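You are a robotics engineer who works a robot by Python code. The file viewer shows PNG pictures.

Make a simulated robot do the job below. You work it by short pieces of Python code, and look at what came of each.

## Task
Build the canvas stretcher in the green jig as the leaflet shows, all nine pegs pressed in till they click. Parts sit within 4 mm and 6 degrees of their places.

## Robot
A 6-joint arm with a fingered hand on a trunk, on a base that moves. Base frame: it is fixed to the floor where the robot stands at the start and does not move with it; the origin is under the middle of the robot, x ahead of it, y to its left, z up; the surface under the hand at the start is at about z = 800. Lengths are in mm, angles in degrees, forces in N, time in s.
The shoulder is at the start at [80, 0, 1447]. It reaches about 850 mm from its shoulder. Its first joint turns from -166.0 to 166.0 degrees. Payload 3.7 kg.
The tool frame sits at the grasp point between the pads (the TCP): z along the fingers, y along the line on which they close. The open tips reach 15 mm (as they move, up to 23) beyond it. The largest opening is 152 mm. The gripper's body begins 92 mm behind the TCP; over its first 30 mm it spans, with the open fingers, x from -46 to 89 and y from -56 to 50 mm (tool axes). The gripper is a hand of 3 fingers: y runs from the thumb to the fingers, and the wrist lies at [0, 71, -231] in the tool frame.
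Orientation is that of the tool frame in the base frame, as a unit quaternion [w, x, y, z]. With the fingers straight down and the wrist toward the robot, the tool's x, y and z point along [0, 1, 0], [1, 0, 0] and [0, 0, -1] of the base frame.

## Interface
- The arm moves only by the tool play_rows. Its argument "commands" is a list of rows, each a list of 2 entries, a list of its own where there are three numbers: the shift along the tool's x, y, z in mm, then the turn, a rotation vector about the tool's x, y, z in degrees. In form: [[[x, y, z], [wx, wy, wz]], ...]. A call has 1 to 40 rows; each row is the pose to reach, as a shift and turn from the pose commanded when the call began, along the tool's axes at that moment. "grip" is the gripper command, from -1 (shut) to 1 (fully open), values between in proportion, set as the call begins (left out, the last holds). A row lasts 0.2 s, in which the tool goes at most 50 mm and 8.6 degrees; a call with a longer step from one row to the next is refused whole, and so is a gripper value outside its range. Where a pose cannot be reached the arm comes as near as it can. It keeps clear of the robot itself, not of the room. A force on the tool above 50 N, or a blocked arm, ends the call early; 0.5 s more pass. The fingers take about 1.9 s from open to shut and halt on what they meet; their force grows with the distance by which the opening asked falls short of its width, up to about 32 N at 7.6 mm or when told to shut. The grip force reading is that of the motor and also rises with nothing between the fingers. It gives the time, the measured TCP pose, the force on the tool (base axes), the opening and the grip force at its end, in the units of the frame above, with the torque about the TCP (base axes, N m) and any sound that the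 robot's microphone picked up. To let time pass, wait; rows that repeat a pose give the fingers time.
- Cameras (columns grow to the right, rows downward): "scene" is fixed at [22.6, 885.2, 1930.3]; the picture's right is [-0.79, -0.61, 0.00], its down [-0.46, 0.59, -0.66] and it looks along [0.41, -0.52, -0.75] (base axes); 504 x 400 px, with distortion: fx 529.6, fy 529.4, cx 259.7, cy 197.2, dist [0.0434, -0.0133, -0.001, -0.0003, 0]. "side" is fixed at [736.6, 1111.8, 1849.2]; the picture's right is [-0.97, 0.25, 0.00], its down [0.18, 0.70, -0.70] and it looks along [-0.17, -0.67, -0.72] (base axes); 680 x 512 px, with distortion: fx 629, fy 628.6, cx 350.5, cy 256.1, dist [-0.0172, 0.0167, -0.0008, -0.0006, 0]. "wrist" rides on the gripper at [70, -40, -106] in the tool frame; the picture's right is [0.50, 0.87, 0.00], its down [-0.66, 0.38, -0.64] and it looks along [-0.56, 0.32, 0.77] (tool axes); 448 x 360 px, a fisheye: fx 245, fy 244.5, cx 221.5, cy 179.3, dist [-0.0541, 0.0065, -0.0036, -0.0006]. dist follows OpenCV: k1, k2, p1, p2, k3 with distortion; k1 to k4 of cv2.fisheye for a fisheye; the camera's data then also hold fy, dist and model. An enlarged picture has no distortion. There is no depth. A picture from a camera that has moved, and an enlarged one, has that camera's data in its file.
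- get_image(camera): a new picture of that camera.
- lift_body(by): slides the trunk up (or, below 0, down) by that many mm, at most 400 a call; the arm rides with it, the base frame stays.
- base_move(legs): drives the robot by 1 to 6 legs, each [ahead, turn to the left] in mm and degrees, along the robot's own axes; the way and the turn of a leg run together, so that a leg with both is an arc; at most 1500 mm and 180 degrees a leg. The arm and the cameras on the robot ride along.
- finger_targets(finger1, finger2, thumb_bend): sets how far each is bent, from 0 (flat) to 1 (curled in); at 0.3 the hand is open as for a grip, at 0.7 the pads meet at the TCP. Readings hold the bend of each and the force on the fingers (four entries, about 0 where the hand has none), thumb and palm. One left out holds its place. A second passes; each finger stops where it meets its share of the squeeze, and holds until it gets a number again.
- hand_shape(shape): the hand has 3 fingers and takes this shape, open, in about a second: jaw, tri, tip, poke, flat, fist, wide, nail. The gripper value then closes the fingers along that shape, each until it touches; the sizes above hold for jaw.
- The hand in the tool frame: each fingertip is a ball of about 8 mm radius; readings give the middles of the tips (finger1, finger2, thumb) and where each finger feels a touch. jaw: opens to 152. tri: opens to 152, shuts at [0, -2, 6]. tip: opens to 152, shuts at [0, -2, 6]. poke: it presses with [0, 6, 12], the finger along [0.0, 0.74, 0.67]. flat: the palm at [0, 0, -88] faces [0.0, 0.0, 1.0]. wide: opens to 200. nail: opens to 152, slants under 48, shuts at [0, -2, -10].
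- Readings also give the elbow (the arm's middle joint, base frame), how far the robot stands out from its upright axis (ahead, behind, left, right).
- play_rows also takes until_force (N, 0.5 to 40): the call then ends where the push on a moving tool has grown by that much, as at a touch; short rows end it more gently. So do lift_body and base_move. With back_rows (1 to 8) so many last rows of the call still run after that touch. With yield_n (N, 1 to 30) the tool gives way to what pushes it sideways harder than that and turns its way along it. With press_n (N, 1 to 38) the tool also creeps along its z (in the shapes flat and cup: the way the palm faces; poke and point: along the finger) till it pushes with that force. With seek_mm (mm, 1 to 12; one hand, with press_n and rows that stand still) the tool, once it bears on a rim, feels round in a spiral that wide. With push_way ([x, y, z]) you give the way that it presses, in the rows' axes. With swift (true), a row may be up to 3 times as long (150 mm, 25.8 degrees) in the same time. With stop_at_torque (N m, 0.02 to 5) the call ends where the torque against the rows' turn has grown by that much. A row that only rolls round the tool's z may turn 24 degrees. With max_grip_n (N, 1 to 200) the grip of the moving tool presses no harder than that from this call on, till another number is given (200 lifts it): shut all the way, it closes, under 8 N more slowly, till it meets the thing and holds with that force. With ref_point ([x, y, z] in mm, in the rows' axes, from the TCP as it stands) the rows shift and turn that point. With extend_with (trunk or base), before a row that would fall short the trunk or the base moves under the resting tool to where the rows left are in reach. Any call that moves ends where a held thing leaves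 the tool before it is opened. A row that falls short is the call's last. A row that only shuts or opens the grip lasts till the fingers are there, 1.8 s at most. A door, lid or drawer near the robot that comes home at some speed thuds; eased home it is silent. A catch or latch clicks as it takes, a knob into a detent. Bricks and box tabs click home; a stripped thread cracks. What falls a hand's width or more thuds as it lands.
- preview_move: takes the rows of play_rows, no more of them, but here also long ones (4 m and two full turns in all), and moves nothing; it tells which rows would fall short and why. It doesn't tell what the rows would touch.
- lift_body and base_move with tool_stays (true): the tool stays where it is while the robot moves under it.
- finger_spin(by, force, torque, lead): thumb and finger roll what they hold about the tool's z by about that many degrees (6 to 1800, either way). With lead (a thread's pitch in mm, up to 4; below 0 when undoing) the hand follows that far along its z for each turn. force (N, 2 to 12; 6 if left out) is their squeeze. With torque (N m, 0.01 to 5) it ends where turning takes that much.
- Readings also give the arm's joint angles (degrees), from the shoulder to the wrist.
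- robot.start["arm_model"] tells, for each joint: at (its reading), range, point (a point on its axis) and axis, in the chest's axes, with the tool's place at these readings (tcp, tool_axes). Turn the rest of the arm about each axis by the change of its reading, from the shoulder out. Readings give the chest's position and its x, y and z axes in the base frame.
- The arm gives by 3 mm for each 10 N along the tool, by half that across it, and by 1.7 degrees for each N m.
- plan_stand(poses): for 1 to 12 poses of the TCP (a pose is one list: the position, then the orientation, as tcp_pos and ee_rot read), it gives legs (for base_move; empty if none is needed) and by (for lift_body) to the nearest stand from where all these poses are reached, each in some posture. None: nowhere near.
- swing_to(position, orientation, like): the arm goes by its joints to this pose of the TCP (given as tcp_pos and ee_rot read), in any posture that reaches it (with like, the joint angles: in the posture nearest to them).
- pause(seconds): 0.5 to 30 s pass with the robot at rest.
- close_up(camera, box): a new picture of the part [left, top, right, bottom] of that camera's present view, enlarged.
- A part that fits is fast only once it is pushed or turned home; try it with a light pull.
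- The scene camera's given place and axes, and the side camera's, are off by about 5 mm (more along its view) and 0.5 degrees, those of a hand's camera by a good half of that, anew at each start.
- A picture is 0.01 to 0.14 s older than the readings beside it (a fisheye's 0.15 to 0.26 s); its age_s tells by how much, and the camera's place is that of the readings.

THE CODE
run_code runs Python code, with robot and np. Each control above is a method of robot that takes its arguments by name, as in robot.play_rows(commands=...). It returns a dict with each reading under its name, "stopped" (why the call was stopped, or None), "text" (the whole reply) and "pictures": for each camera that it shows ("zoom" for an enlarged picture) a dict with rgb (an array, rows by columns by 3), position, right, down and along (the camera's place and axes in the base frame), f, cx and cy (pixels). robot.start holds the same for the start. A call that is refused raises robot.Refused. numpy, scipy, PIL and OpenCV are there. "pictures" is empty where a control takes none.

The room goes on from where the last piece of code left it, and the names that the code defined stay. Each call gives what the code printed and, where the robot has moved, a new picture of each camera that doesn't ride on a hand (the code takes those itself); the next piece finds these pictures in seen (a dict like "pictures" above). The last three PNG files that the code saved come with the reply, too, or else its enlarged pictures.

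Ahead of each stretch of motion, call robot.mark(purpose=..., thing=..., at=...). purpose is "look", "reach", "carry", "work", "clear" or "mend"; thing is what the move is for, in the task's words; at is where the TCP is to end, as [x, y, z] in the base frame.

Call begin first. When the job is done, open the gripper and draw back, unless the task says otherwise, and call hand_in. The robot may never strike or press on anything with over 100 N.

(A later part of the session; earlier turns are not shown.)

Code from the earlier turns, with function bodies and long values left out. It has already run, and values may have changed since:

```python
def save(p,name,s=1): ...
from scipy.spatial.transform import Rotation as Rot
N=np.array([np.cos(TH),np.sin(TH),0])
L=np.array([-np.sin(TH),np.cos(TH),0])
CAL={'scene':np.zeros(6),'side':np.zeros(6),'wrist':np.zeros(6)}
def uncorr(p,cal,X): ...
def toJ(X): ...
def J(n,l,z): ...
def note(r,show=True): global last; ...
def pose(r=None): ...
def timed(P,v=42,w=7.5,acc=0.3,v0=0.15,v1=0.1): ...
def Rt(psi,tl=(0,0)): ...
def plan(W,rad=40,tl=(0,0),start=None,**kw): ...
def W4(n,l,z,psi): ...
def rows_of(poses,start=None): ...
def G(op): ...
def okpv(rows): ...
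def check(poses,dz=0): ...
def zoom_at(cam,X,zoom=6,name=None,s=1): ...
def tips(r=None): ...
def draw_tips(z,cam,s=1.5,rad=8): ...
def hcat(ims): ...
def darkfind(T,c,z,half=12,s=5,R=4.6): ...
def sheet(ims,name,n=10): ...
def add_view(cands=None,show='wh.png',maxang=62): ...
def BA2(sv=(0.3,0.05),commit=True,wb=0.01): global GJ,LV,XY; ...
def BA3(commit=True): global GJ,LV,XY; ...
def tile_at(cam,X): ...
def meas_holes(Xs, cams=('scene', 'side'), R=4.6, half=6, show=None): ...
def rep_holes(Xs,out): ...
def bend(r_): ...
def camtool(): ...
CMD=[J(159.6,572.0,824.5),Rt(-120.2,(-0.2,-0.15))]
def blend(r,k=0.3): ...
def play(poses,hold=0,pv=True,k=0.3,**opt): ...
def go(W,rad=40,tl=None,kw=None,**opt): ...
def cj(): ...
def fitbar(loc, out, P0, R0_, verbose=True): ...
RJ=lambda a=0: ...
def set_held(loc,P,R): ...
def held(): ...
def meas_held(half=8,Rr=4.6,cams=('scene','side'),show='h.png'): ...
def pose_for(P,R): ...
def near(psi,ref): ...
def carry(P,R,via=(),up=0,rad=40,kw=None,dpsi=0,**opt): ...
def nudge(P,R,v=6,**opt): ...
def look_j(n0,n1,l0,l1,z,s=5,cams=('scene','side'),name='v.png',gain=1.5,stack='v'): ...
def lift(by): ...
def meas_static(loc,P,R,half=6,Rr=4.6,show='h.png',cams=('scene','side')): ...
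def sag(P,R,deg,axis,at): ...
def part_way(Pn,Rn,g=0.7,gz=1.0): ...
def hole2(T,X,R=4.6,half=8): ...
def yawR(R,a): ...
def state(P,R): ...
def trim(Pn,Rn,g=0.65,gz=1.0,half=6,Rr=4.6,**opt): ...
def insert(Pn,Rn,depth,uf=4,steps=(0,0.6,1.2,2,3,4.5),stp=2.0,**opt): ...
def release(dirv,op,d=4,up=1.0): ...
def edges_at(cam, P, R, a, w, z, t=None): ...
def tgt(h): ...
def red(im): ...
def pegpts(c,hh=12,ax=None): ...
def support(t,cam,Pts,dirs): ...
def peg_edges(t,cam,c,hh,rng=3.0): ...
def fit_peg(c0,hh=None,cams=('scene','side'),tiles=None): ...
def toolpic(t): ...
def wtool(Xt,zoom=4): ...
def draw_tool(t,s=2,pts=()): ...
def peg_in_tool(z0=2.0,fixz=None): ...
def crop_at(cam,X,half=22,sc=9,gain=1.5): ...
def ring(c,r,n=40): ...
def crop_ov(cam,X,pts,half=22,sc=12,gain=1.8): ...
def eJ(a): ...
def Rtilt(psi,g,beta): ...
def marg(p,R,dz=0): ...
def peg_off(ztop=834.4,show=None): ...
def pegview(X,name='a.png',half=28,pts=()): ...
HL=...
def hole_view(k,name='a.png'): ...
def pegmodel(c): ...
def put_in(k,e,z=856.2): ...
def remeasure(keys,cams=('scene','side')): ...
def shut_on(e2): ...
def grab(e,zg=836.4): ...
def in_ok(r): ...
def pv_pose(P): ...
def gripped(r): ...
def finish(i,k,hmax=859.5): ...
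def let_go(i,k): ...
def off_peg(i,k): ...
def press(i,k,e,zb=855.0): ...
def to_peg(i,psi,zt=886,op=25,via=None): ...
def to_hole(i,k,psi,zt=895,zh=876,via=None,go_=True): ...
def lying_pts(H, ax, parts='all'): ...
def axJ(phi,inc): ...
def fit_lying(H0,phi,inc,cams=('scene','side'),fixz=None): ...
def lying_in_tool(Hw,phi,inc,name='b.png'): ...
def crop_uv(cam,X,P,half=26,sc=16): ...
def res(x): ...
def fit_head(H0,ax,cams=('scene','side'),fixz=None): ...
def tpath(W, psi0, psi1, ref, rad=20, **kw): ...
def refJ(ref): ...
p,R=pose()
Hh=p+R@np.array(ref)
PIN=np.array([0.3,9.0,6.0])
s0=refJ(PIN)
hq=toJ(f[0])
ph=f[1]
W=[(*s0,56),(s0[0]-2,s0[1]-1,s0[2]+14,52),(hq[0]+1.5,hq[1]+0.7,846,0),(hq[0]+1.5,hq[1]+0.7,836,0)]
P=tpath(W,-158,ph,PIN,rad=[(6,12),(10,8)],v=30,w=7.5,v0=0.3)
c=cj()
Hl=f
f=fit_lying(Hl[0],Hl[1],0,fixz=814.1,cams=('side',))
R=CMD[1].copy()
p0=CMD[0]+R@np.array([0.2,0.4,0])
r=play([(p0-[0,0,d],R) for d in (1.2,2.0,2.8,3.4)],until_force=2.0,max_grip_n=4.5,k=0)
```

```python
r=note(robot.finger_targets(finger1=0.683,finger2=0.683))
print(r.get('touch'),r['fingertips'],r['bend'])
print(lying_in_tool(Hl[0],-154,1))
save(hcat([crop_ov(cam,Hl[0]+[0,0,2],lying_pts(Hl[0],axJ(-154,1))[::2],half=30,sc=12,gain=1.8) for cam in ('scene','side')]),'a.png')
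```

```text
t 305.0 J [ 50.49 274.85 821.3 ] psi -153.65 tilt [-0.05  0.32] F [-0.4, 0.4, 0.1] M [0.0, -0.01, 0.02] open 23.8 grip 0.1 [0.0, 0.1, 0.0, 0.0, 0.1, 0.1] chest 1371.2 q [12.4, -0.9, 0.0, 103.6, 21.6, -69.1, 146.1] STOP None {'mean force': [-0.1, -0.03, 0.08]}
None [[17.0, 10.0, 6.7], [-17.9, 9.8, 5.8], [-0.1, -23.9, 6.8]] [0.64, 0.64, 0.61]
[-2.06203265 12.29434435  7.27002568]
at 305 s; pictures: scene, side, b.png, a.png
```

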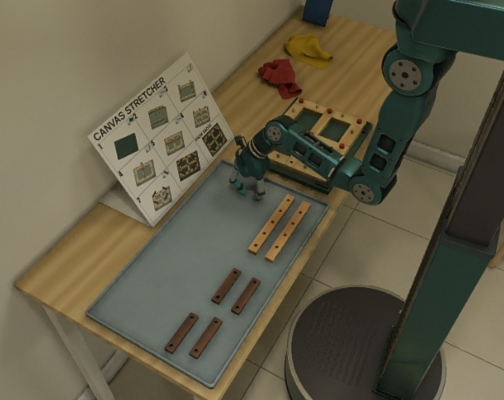

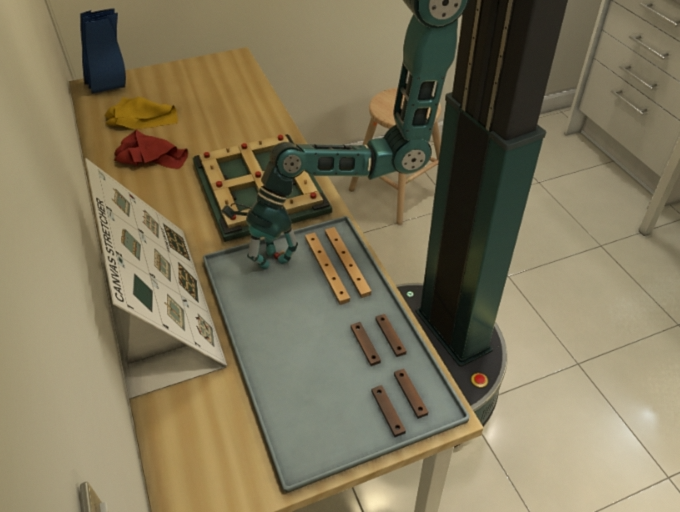

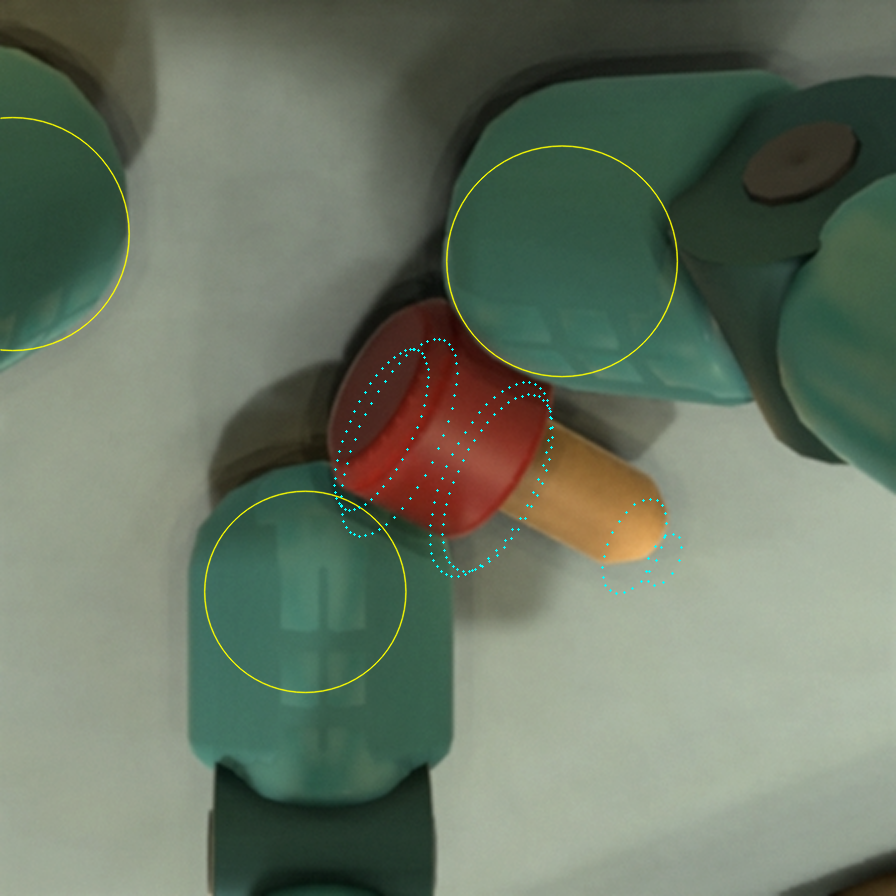

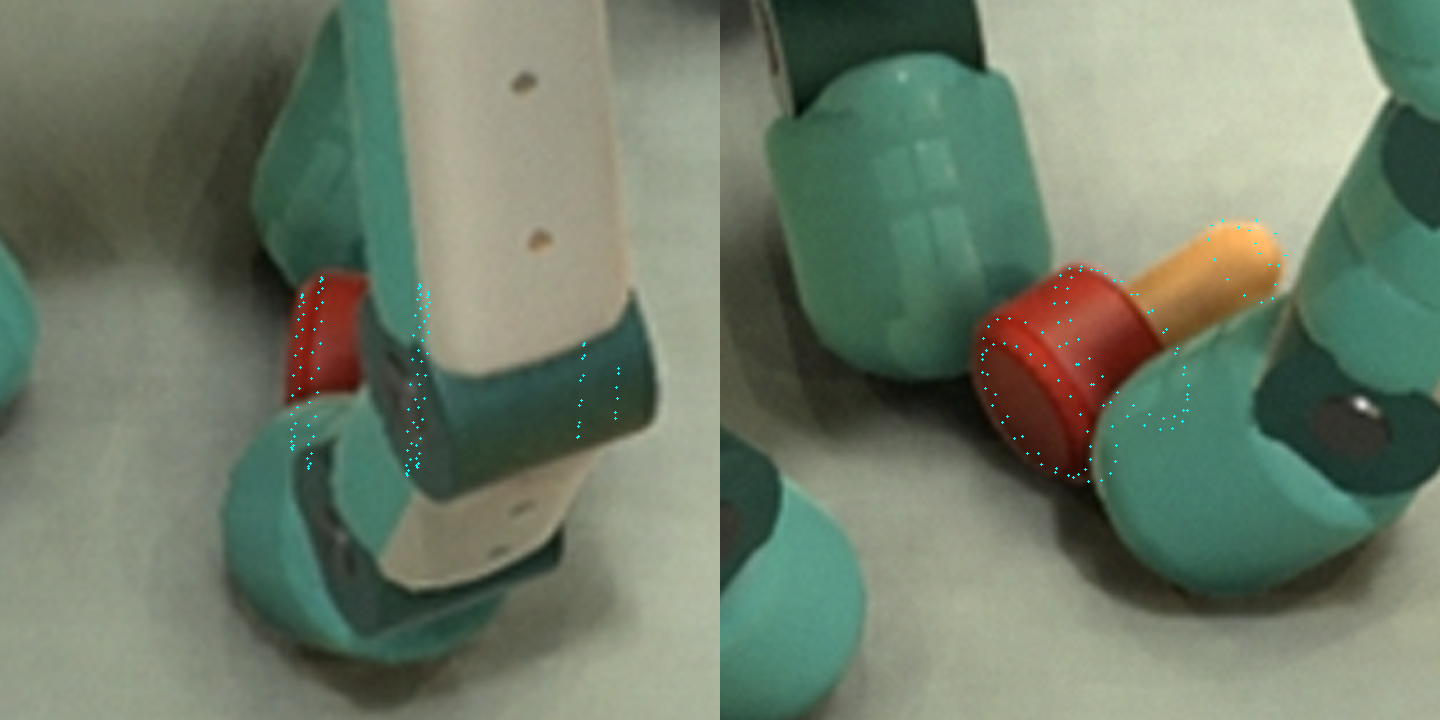

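```python
r=note(robot.pause(seconds=1.2))
print(r.get('touch'),r['fingertips'],r['bend'])
print(lying_in_tool(Hl[0],-154,1))
```

```text
t 306.6 J [ 48.61 275.11 822.  ] psi -153.65 tilt [-0.12  0.23] F [-0.2, -0.7, 3.6] M [-0.02, 0.01, 0.0] open 21.5 grip 3.0 [3.2, 2.4, 0.1, 0.0, 0.0, 0.1] chest 1371.2 q [12.3, -0.8, 0.0, 103.7, 21.6, -69.2, 146.1] STOP None {'mean force': [-0.39, -0.43, 3.16], 'touch': [[10.6, 6.6, 13.3], [-11.8, 8.3, 11.6], None]}
[[10.6, 6.6, 13.3], [-11.8, 8.3, 11.6], None] [[15.3, 8.3, 6.8], [-15.4, 8.7, 6.6], [-0.1, -23.9, 6.8]] [0.65, 0.65, 0.61]
[-1.00678155 10.72668219  7.94794574]
at 307 s; pictures: scene, side, b.png
```

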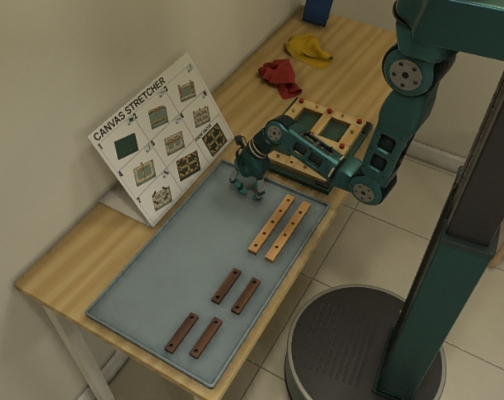

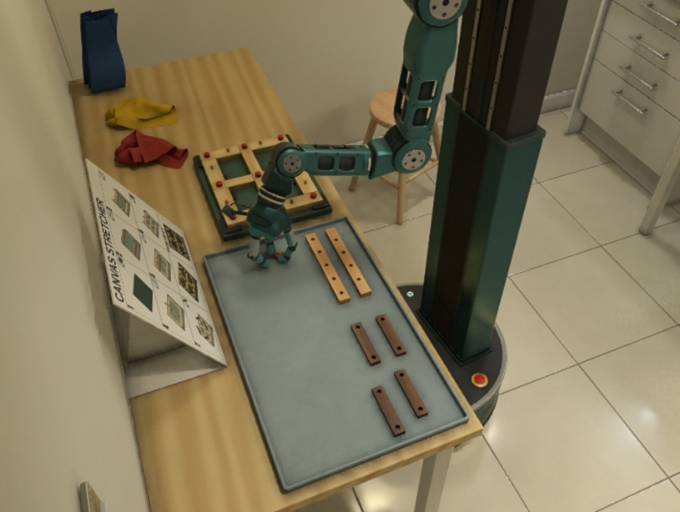

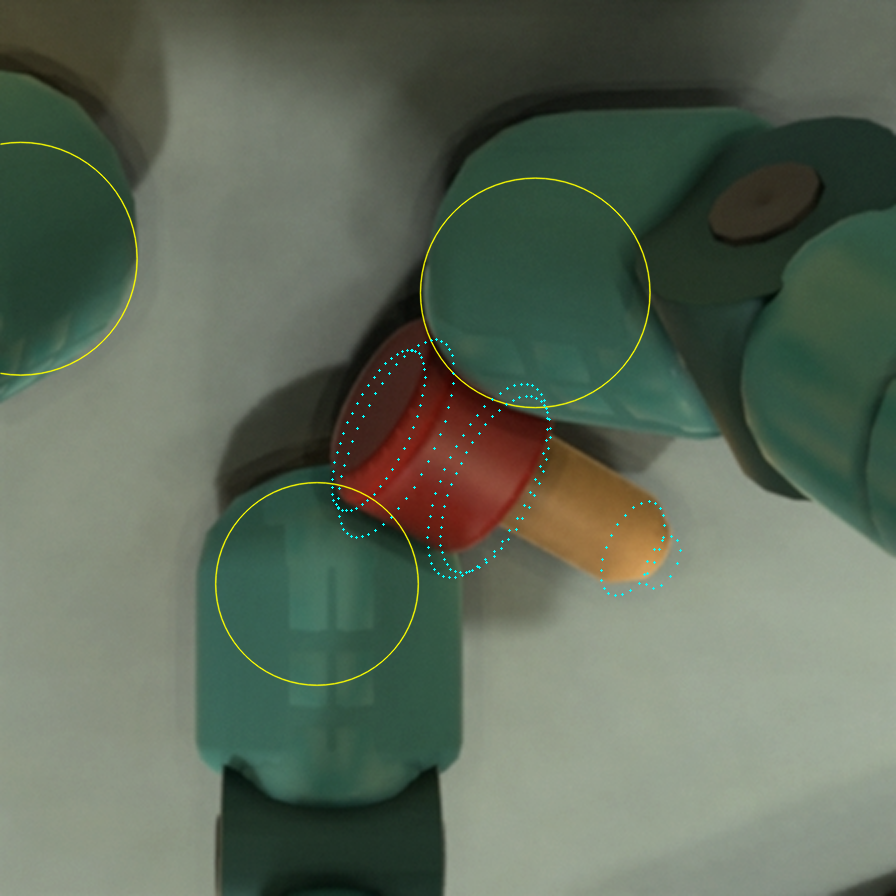

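```python
R=CMD[1].copy();p0=CMD[0].copy()
r=play([(p0+[0,0,d],R) for d in (1,2.5,5,7)],hold=1,k=0.3)
print(r.get('touch'),r['fingertips'],r['bend'])
Hn=Hl[0]+[0,0,6]
print(lying_in_tool(Hn,-154,1))
save(hcat([crop_ov(cam,Hn+[0,0,2],lying_pts(Hn,axJ(-154,1))[::2],half=30,sc=12,gain=1.8) for cam in ('scene','side')]),'a.png')
```

```text
t 307.8 J [ 50.2  274.18 829.  ] psi -153.65 tilt [-0.12  0.23] F [0.8, 0.0, 0.5] M [0.03, -0.03, 0.04] open 21.8 grip 0.3 [0.9, 0.8, 0.0, 0.0, 0.0, 0.1] chest 1371.2 q [12.4, -0.6, 0.0, 104.7, 21.4, -70.5, 146.5] STOP None {'touch': [[8.2, 7.8, 8.0], [-7.2, 9.3, 7.9], None], "joints allow a turn about the tool's z of": [20.0, -80.0]}
   err [ 0.24 -1.11  0.61]
[[8.2, 7.8, 8.0], [-7.2, 9.3, 7.9], None] [[14.7, 9.4, 7.2], [-15.4, 8.7, 6.6], [-0.1, -23.9, 6.8]] [0.65, 0.65, 0.61]
[-2.54148032 11.73463503  8.95230163]
at 308 s; pictures: scene, side, b.png, a.png
```

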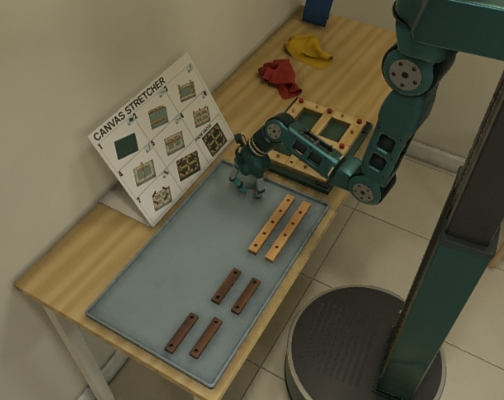

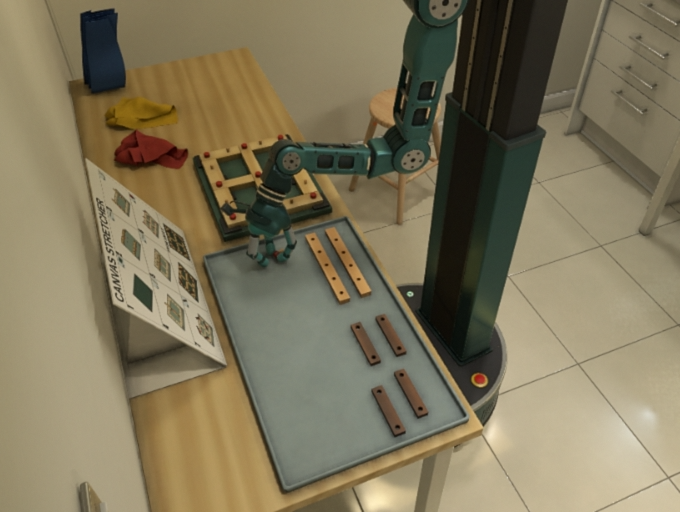

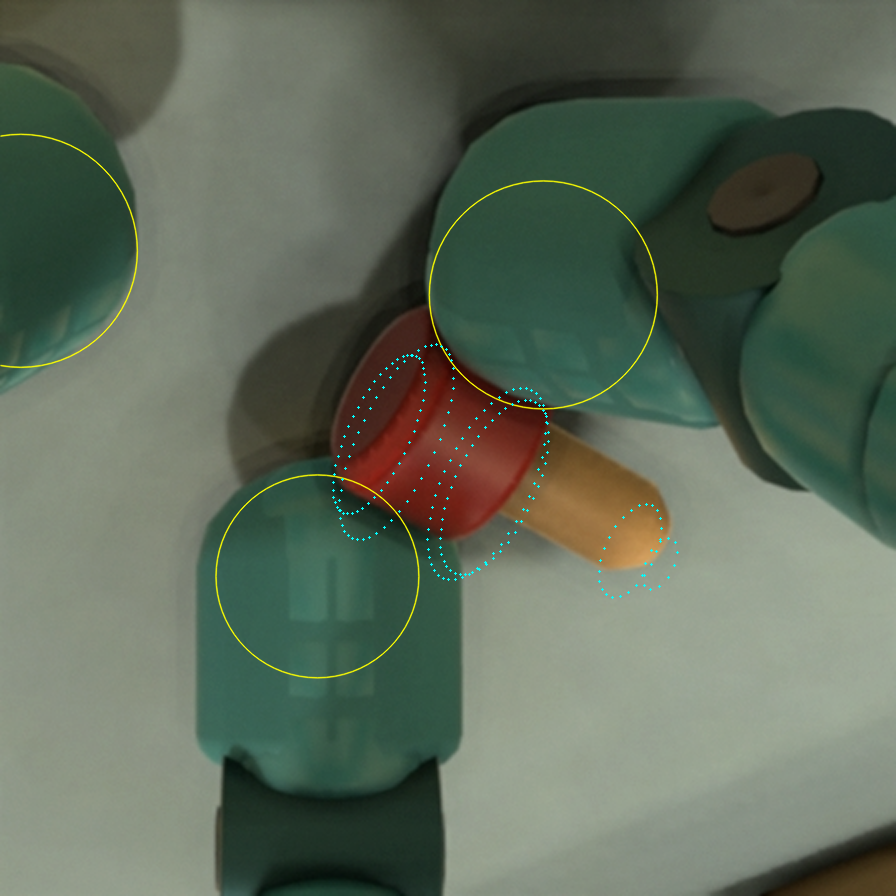

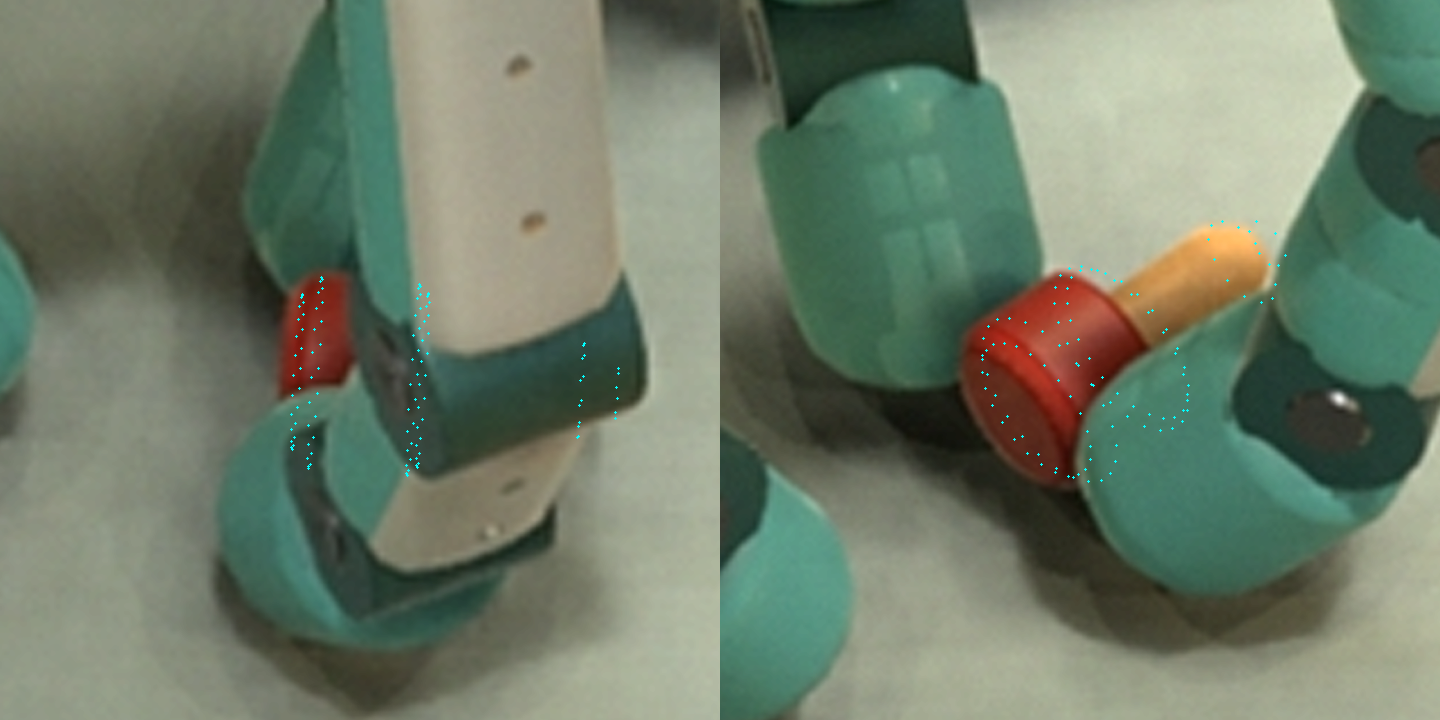

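```python
r=note(robot.finger_targets(finger1=0.68,finger2=0.68))
print(r.get('touch'),r['fingertips'],r['bend'])
print(lying_in_tool(Hn,-154,1))
save(hcat([crop_ov(cam,Hn+[0,0,2],lying_pts(Hn,axJ(-154,1))[::2],half=30,sc=12,gain=1.8) for cam in ('scene','side')]),'a.png')
```

```text
t 308.6 J [ 50.3  274.17 829.  ] psi -153.65 tilt [0.04 0.25] F [-0.1, 0.5, 0.3] M [0.02, 0.02, -0.01] open 21.1 grip 2.5 [2.3, 2.2, 0.1, 0.0, 0.0, 0.0] chest 1371.2 q [12.4, -0.6, 0.0, 104.7, 21.5, -70.4, 146.5] STOP None {'mean force': [-0.16, -0.23, -0.05], 'touch': [[7.6, 8.2, 8.7], [-7.3, 9.1, 7.5], None]}
[[7.6, 8.2, 8.7], [-7.3, 9.1, 7.5], None] [[13.5, 7.4, 7.1], [-15.0, 9.4, 7.7], [-0.1, -23.9, 6.8]] [0.65, 0.65, 0.61]
[-2.57357499 11.82476524  8.94982327]
at 309 s; pictures: scene, side, b.png, a.png
```

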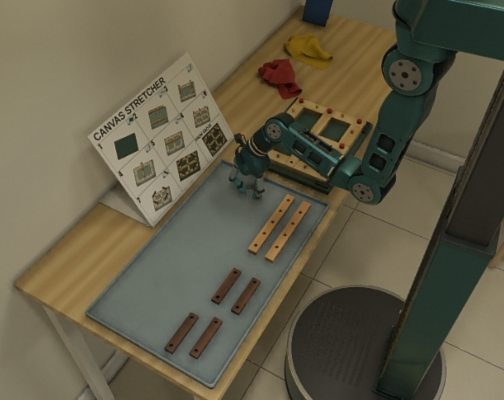

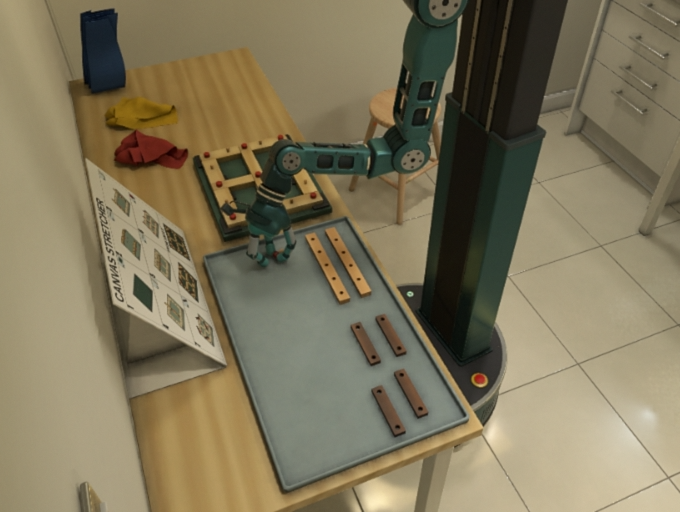

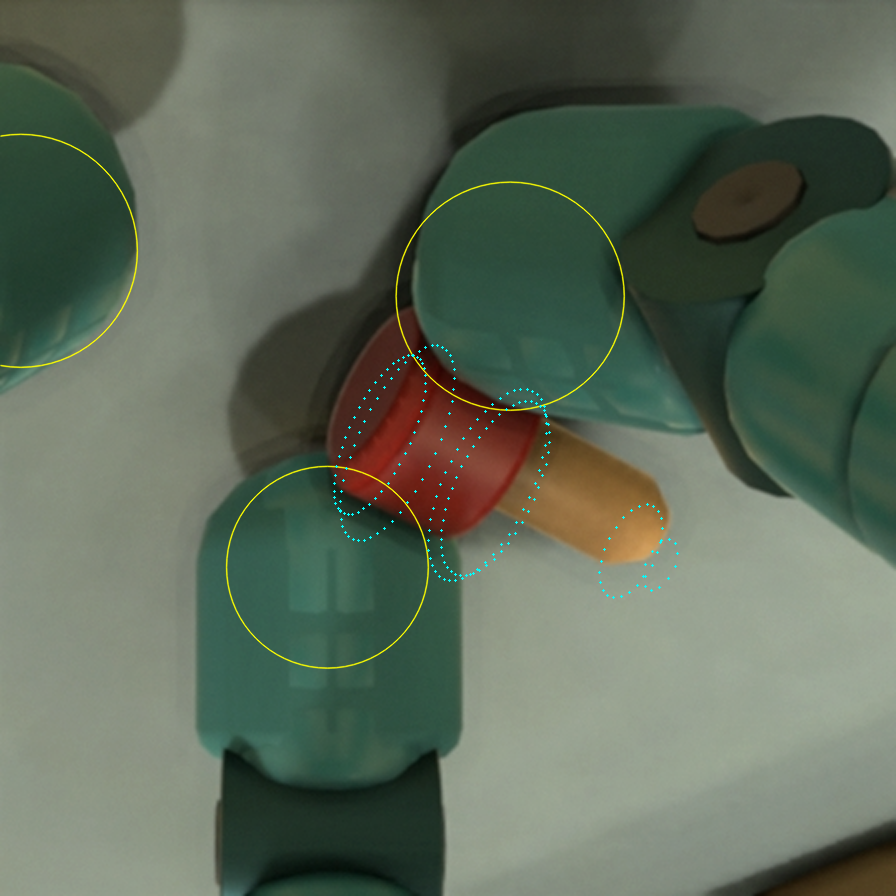

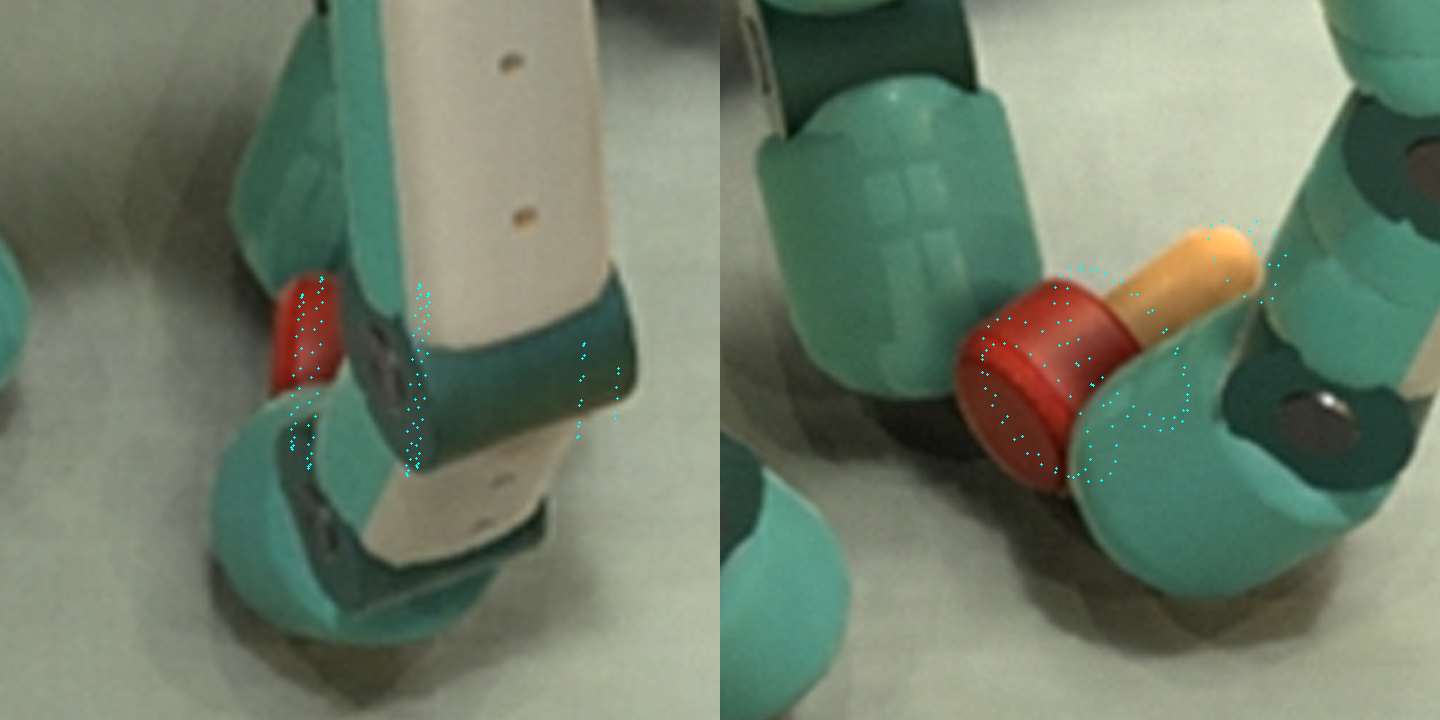

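```python
remeasure(['ML'],('side',))
PIN=np.array([0.1,9.6,9.0]);s0=refJ(PIN);c=cj();h=HL['ML'];print(s0,h)
BETA=68
tgt=(h[0]+8.1+2.0,h[1]+0.3)
W=[(*s0,0),(s0[0],s0[1],850,8),(s0[0]-8,s0[1]-40,882,50),(*tgt,882,BETA),(*tgt,866,BETA)]
P=tpath(W,c[3],-180,PIN,rad=[(12,20),(25,40),(30,14)],v=30,w=6.5,v0=0.15)
print(len(P),check(P),[toJ(p+R@PIN).round(0).tolist() for p,R in P])
steps=[np.degrees(Rot.from_matrix(a[1].T@b[1]).magnitude()) for a,b in zip([tuple(CMD)]+P[:-1],P)];print(np.round(steps,1))
print(okpv(rows_of(P,tuple(CMD))))
robot.mark(purpose='mend',thing='fallen red peg',at=P[-1][0].round(1).tolist())
r=play(P)
print(r.get('touch'),r['fingertips'],r['bend'])
p,R=pose();Hh=p+R@PIN
f=fit_lying(Hh-2*N,-180,68);print(toJ(Hh).round(2),toJ(f[0]).round(2),f[1:])
print(lying_in_tool(Hh,-180,68))
save(hcat([crop_ov(cam,Hh-[0,0,10],np.vstack([lying_pts(f[0],axJ(f[1],f[2]))[::2],ring(J(*h,837.7),4.6,24)]),half=34,sc=11,gain=1.6) for cam in ('scene','side')]),'a.png')
```

```text
ML (0.33, 132.79) {}
[ 41.43906446 270.62801041 819.59529285] (0.33, 132.79)
14 [24.0, 23.3, 25.5, 29.6, 28.8, 29.2, 30.7, 33.3, 37.2, 42.0, 44.5, 41.9, 38.9, 40.1] [[41.0, 271.0, 827.0], [41.0, 270.0, 840.0], [41.0, 267.0, 850.0], [40.0, 261.0, 857.0], [38.0, 255.0, 862.0], [37.0, 249.0, 867.0], [36.0, 242.0, 872.0], [34.0, 233.0, 876.0], [31.0, 220.0, 879.0], [26.0, 199.0, 882.0], [19.0, 171.0, 882.0], [14.0, 147.0, 881.0], [11.0, 134.0, 873.0], [10.0, 133.0, 866.0]]
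[2.7 4.2 5.9 6.6 6.6 6.6 6.6 6.6 6.6 6.6 5.7 4.7 3.  1.9]
would fall short: row 8, 9, 10, 11 (row 8: the arm would meet the robot's body; short by 9.0 mm and 6.0 degrees; another posture of the arm reaches the last pose; with extend_with the robot looks for a place from which the rows are in reach)
fingertips at the last pose, as now bent (base frame): [[633.0, -65.0, 867.0], [630.0, -36.0, 866.0], [643.0, -50.0, 898.0]]
False
would fall short: row 8, 9, 10, 11 (row 8: the arm would meet the robot's body; short by 9.0 mm and 6.0 degrees; another posture of the arm reaches the last pose; with extend_with the robot looks for a place from which the rows are in reach)
fingertips at the last pose, as now bent (base frame): [[633.0, -65.0, 867.0], [630.0, -36.0, 866.0], [643.0, -50.0, 898.0]]
[24.0, 23.3, 25.5, 29.6, 28.8, 29.2, 30.7, 33.3, 37.2, 42.0, 44.5, 41.9, 38.9, 40.1]
Traceback (most recent call last):
  File "code164", line 11, in <module>
    r=play(P)
  File "code34", line 7, in play
    if pv and not okpv(rows): print(check(poses));raise RuntimeError('preview')
                                                  ^^^^^^^^^^^^^^^^^^^^^^^^^^^^^
RuntimeError: preview
at 309 s; pictures: scene, side, 1680_zoom.png
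```

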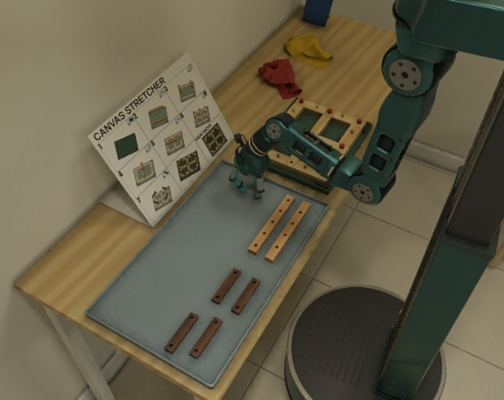

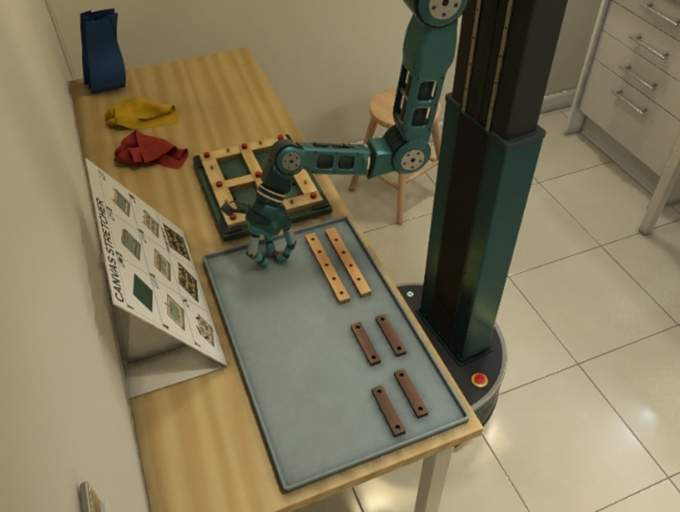

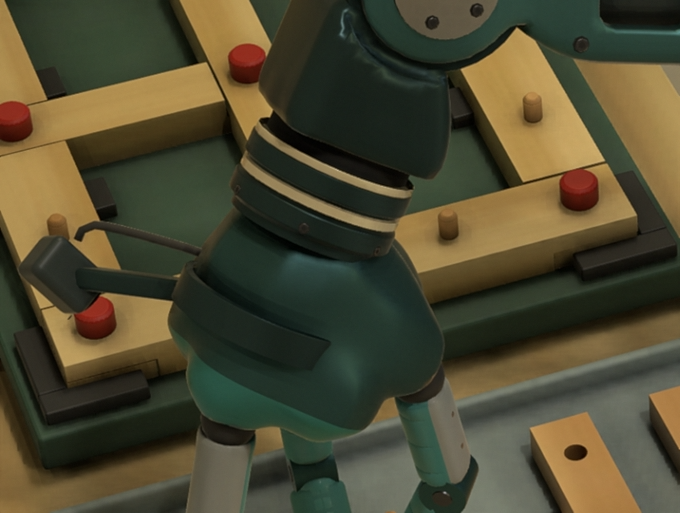

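```python
best=None
for via in ((40,200,20),(40,180,25),(45,160,30),(50,150,35)):
  for phi in (-180,-176):
    W=[(*s0,0),(s0[0],s0[1],862,2),(via[0],via[1],884,via[2]),(*tgt,880,BETA),(*tgt,866,BETA)]
    P=tpath(W,c[3],phi,PIN,rad=[(25,25),(30,40),(25,12)],v=30,w=6.8,v0=0.15)
    ok,t=pv_pose(P);print(via,phi,len(P),min(check(P)),ok,t[:60])
    if ok and best is None: best=(via,phi,P)
print([toJ(p+R@PIN).round(0).tolist() for p,R in best[2]])
```

```text
(40, 200, 20) -180 14 20.2 True every row is in reach
fingertips at the last pose, as now be
(40, 200, 20) -176 14 20.9 True every row is in reach
fingertips at the last pose, as now be
(40, 180, 25) -180 14 20.2 True every row is in reach
fingertips at the last pose, as now be
(40, 180, 25) -176 14 20.9 True every row is in reach
fingertips at the last pose, as now be
(45, 160, 30) -180 14 20.2 True every row is in reach
fingertips at the last pose, as now be
(45, 160, 30) -176 14 20.9 True every row is in reach
fingertips at the last pose, as now be
(50, 150, 35) -180 14 20.2 True every row is in reach
fingertips at the last pose, as now be
(50, 150, 35) -176 14 20.9 True every row is in reach
fingertips at the last pose, as now be
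[[41.0, 271.0, 828.0], [41.0, 270.0, 845.0], [41.0, 256.0, 865.0], [41.0, 230.0, 875.0], [39.0, 210.0, 880.0], [36.0, 196.0, 882.0], [32.0, 185.0, 882.0], [29.0, 174.0, 882.0], [25.0, 165.0, 882.0], [20.0, 156.0, 881.0], [16.0, 147.0, 880.0], [13.0, 139.0, 877.0], [11.0, 134.0, 873.0], [10.0, 133.0, 866.0]]
at 309 s; pictures: scene, side
```

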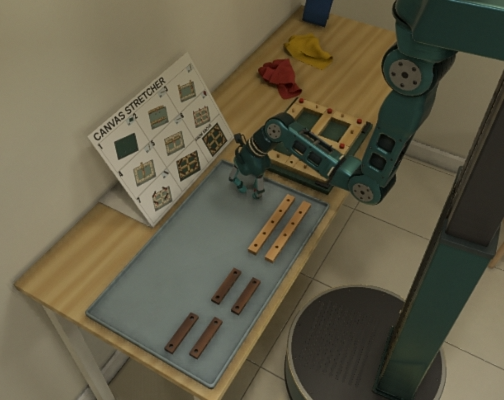

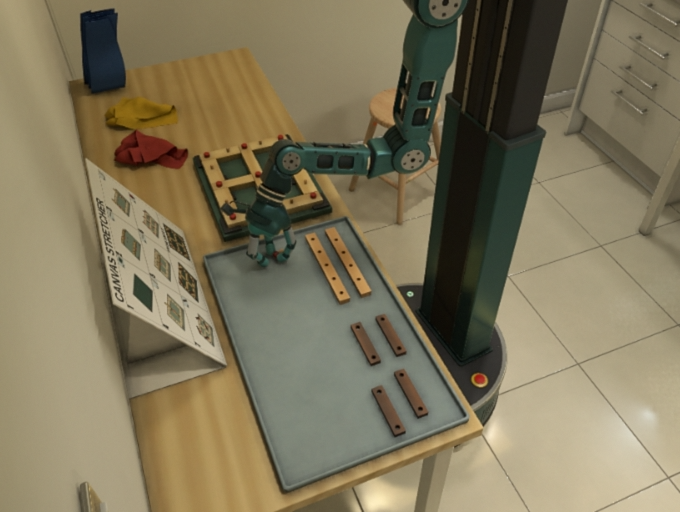

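```python
P=best[2]
robot.mark(purpose='mend',thing='fallen red peg',at=P[-1][0].round(1).tolist())
r=play(P)
print(r.get('touch'),r['fingertips'],r['bend'])
p,R=pose();Hh=p+R@PIN
print(lying_in_tool(Hh,-180,68))
save(hcat([crop_ov(cam,Hh-[0,0,10],np.vstack([lying_pts(Hh-2*N,axJ(-180,68))[::2],ring(J(*h,837.7),4.6,24)]),half=34,sc=11,gain=1.6) for cam in ('scene','side')]),'a.png')
print(toJ(Hh))
```

```text
t 311.9 J [  4.79 133.17 876.3 ] psi 179.58 tilt [ -0.26 -67.93] F [-0.8, 0.0, -1.4] M [-0.01, -0.03, 0.02] open 21.1 grip 2.2 [2.2, 2.2, 0.0, 0.0, 0.0, 0.0] chest 1371.2 q [70.6, -17.3, 0.0, 83.5, 117.8, -75.1, 58.5] STOP None {'touch': [[7.7, 8.3, 8.0], [-8.5, 8.6, 7.9], None], "joints allow a turn about the tool's z of": [60.0, -220.0]}
   err [-0.89 -0.02 -1.97]
[[7.7, 8.3, 8.0], [-8.5, 8.6, 7.9], None] [[13.5, 7.4, 7.1], [-15.5, 9.5, 7.0], [-0.1, -23.9, 6.8]] [0.65, 0.65, 0.61]
[0.1 9.6 9. ]
[  9.52566559 133.08207819 864.02179676]
at 312 s; pictures: scene, side, b.png, a.png
```

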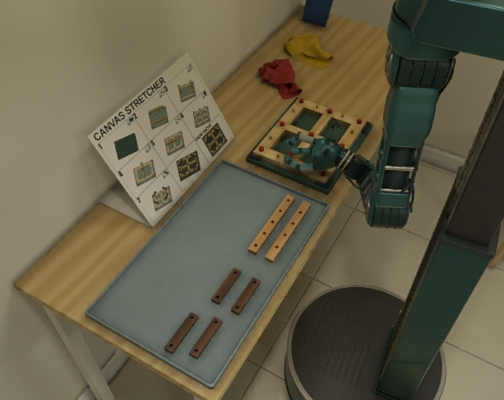

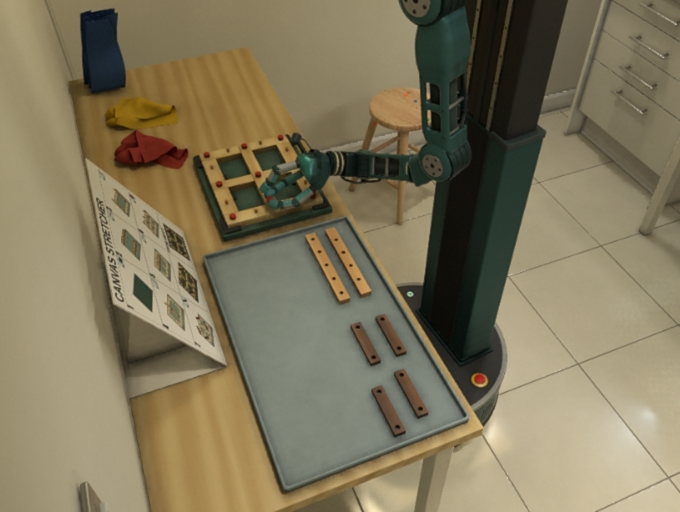

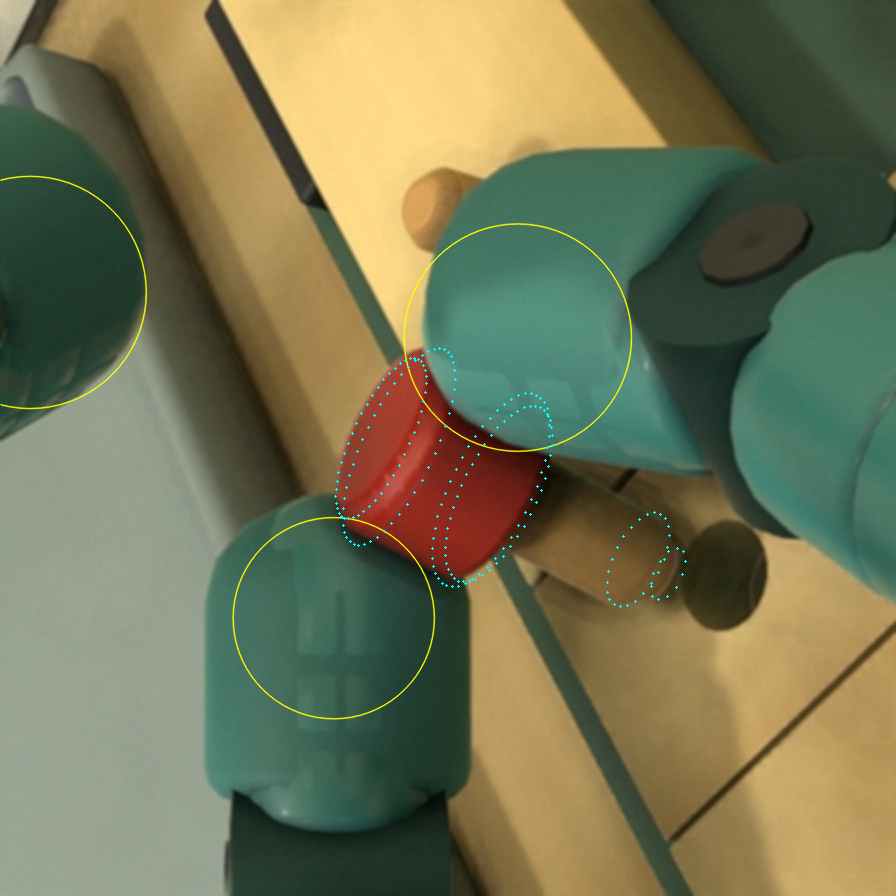

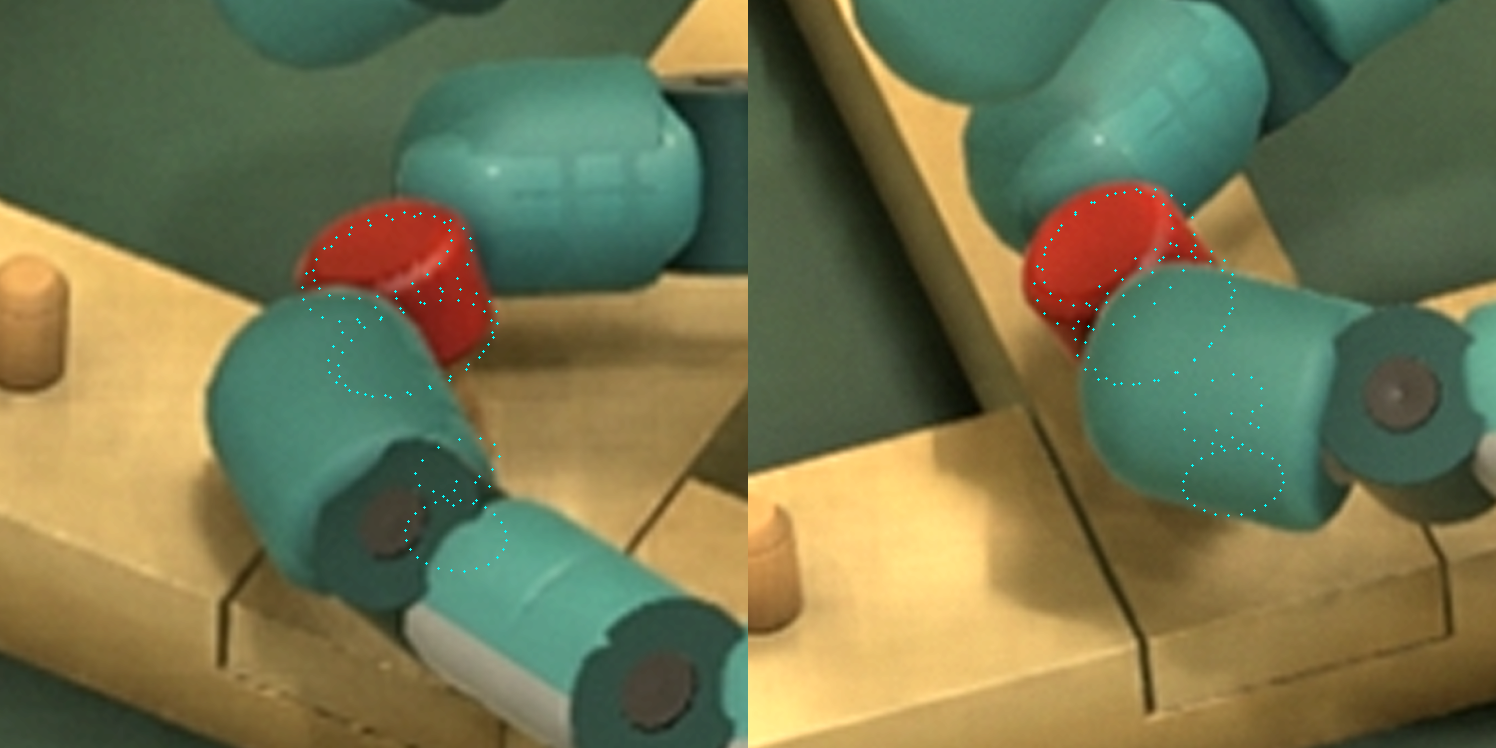

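```python
t=wtool(PIN);p,R=pose()
def ray_tool(t,uv):
    d=t['along']+t['right']*(uv[0]-t['cx'])/t['f']+t['down']*(uv[1]-t['cy'])/t['f'];o=t['position']
    a,b=uncorr(t,CAL['wrist'],np.array([o,o+d*130]));return a,(b-a)/np.linalg.norm(b-a)
o,d=ray_tool(t,(np.array([725,575])+0.5)/2-0.5)
o=R@(o-PIN);d=R@d;hv=o+d*((837.7-864.6)-o[2])/d[2];print('hole from head',hv@N,hv@L)
H0=np.array([8.0,0.0,864.6]);R=CMD[1].copy();p0=CMD[0].copy()
steps=[(7.8,861),(7.5,857.5),(7.2,855),(5.8,854),(4.0,853.4),(2.0,852.9),(0.3,852.5),(-0.4,852.0)]
P=[(p0+(a-H0[0])*N+[0,0,z-H0[2]],R) for a,z in steps]
robot.mark(purpose='mend',thing='fallen red peg',at=P[-1][0].round(1).tolist())
r=play(P[:3],until_force=3,k=0)
print(r.get('touch'))
p,R=pose();Hh=p+R@PIN
print(lying_in_tool(Hh,-180,68))
Hm=J(h[0]+7.2,h[1],855)
save(hcat([crop_ov(cam,Hm-[0,0,5],np.vstack([lying_pts(Hm,axJ(-180,68))[::2],ring(J(*h,837.7),4.6,24)]),half=30,sc=12,gain=1.6) for cam in ('scene','side')]),'a.png')
```

```text
hole from head -7.335124977434686 -0.265432531542849
t 313.0 J [  4.39 133.93 869.8 ] psi 179.67 tilt [ -0.12 -67.82] F [-0.2, 0.0, 0.6] M [-0.04, 0.02, -0.05] open 18.5 grip 0.1 [0.0, 0.1, 0.1, 0.0, 0.0, 0.0] chest 1371.2 q [70.3, -16.9, 0.0, 81.7, 118.2, -75.5, 57.1] STOP stopped in row 3: the held thing left the tool; the commanded pose is now the measured one {"joints allow a turn about the tool's z of": [60.0, -220.0], 'stopped in row 3': 'the held thing left the tool; the commanded pose is now the measured one'}
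None
[0.1 9.6 9. ]
at 313 s; pictures: scene, side, b.png, a.png
```

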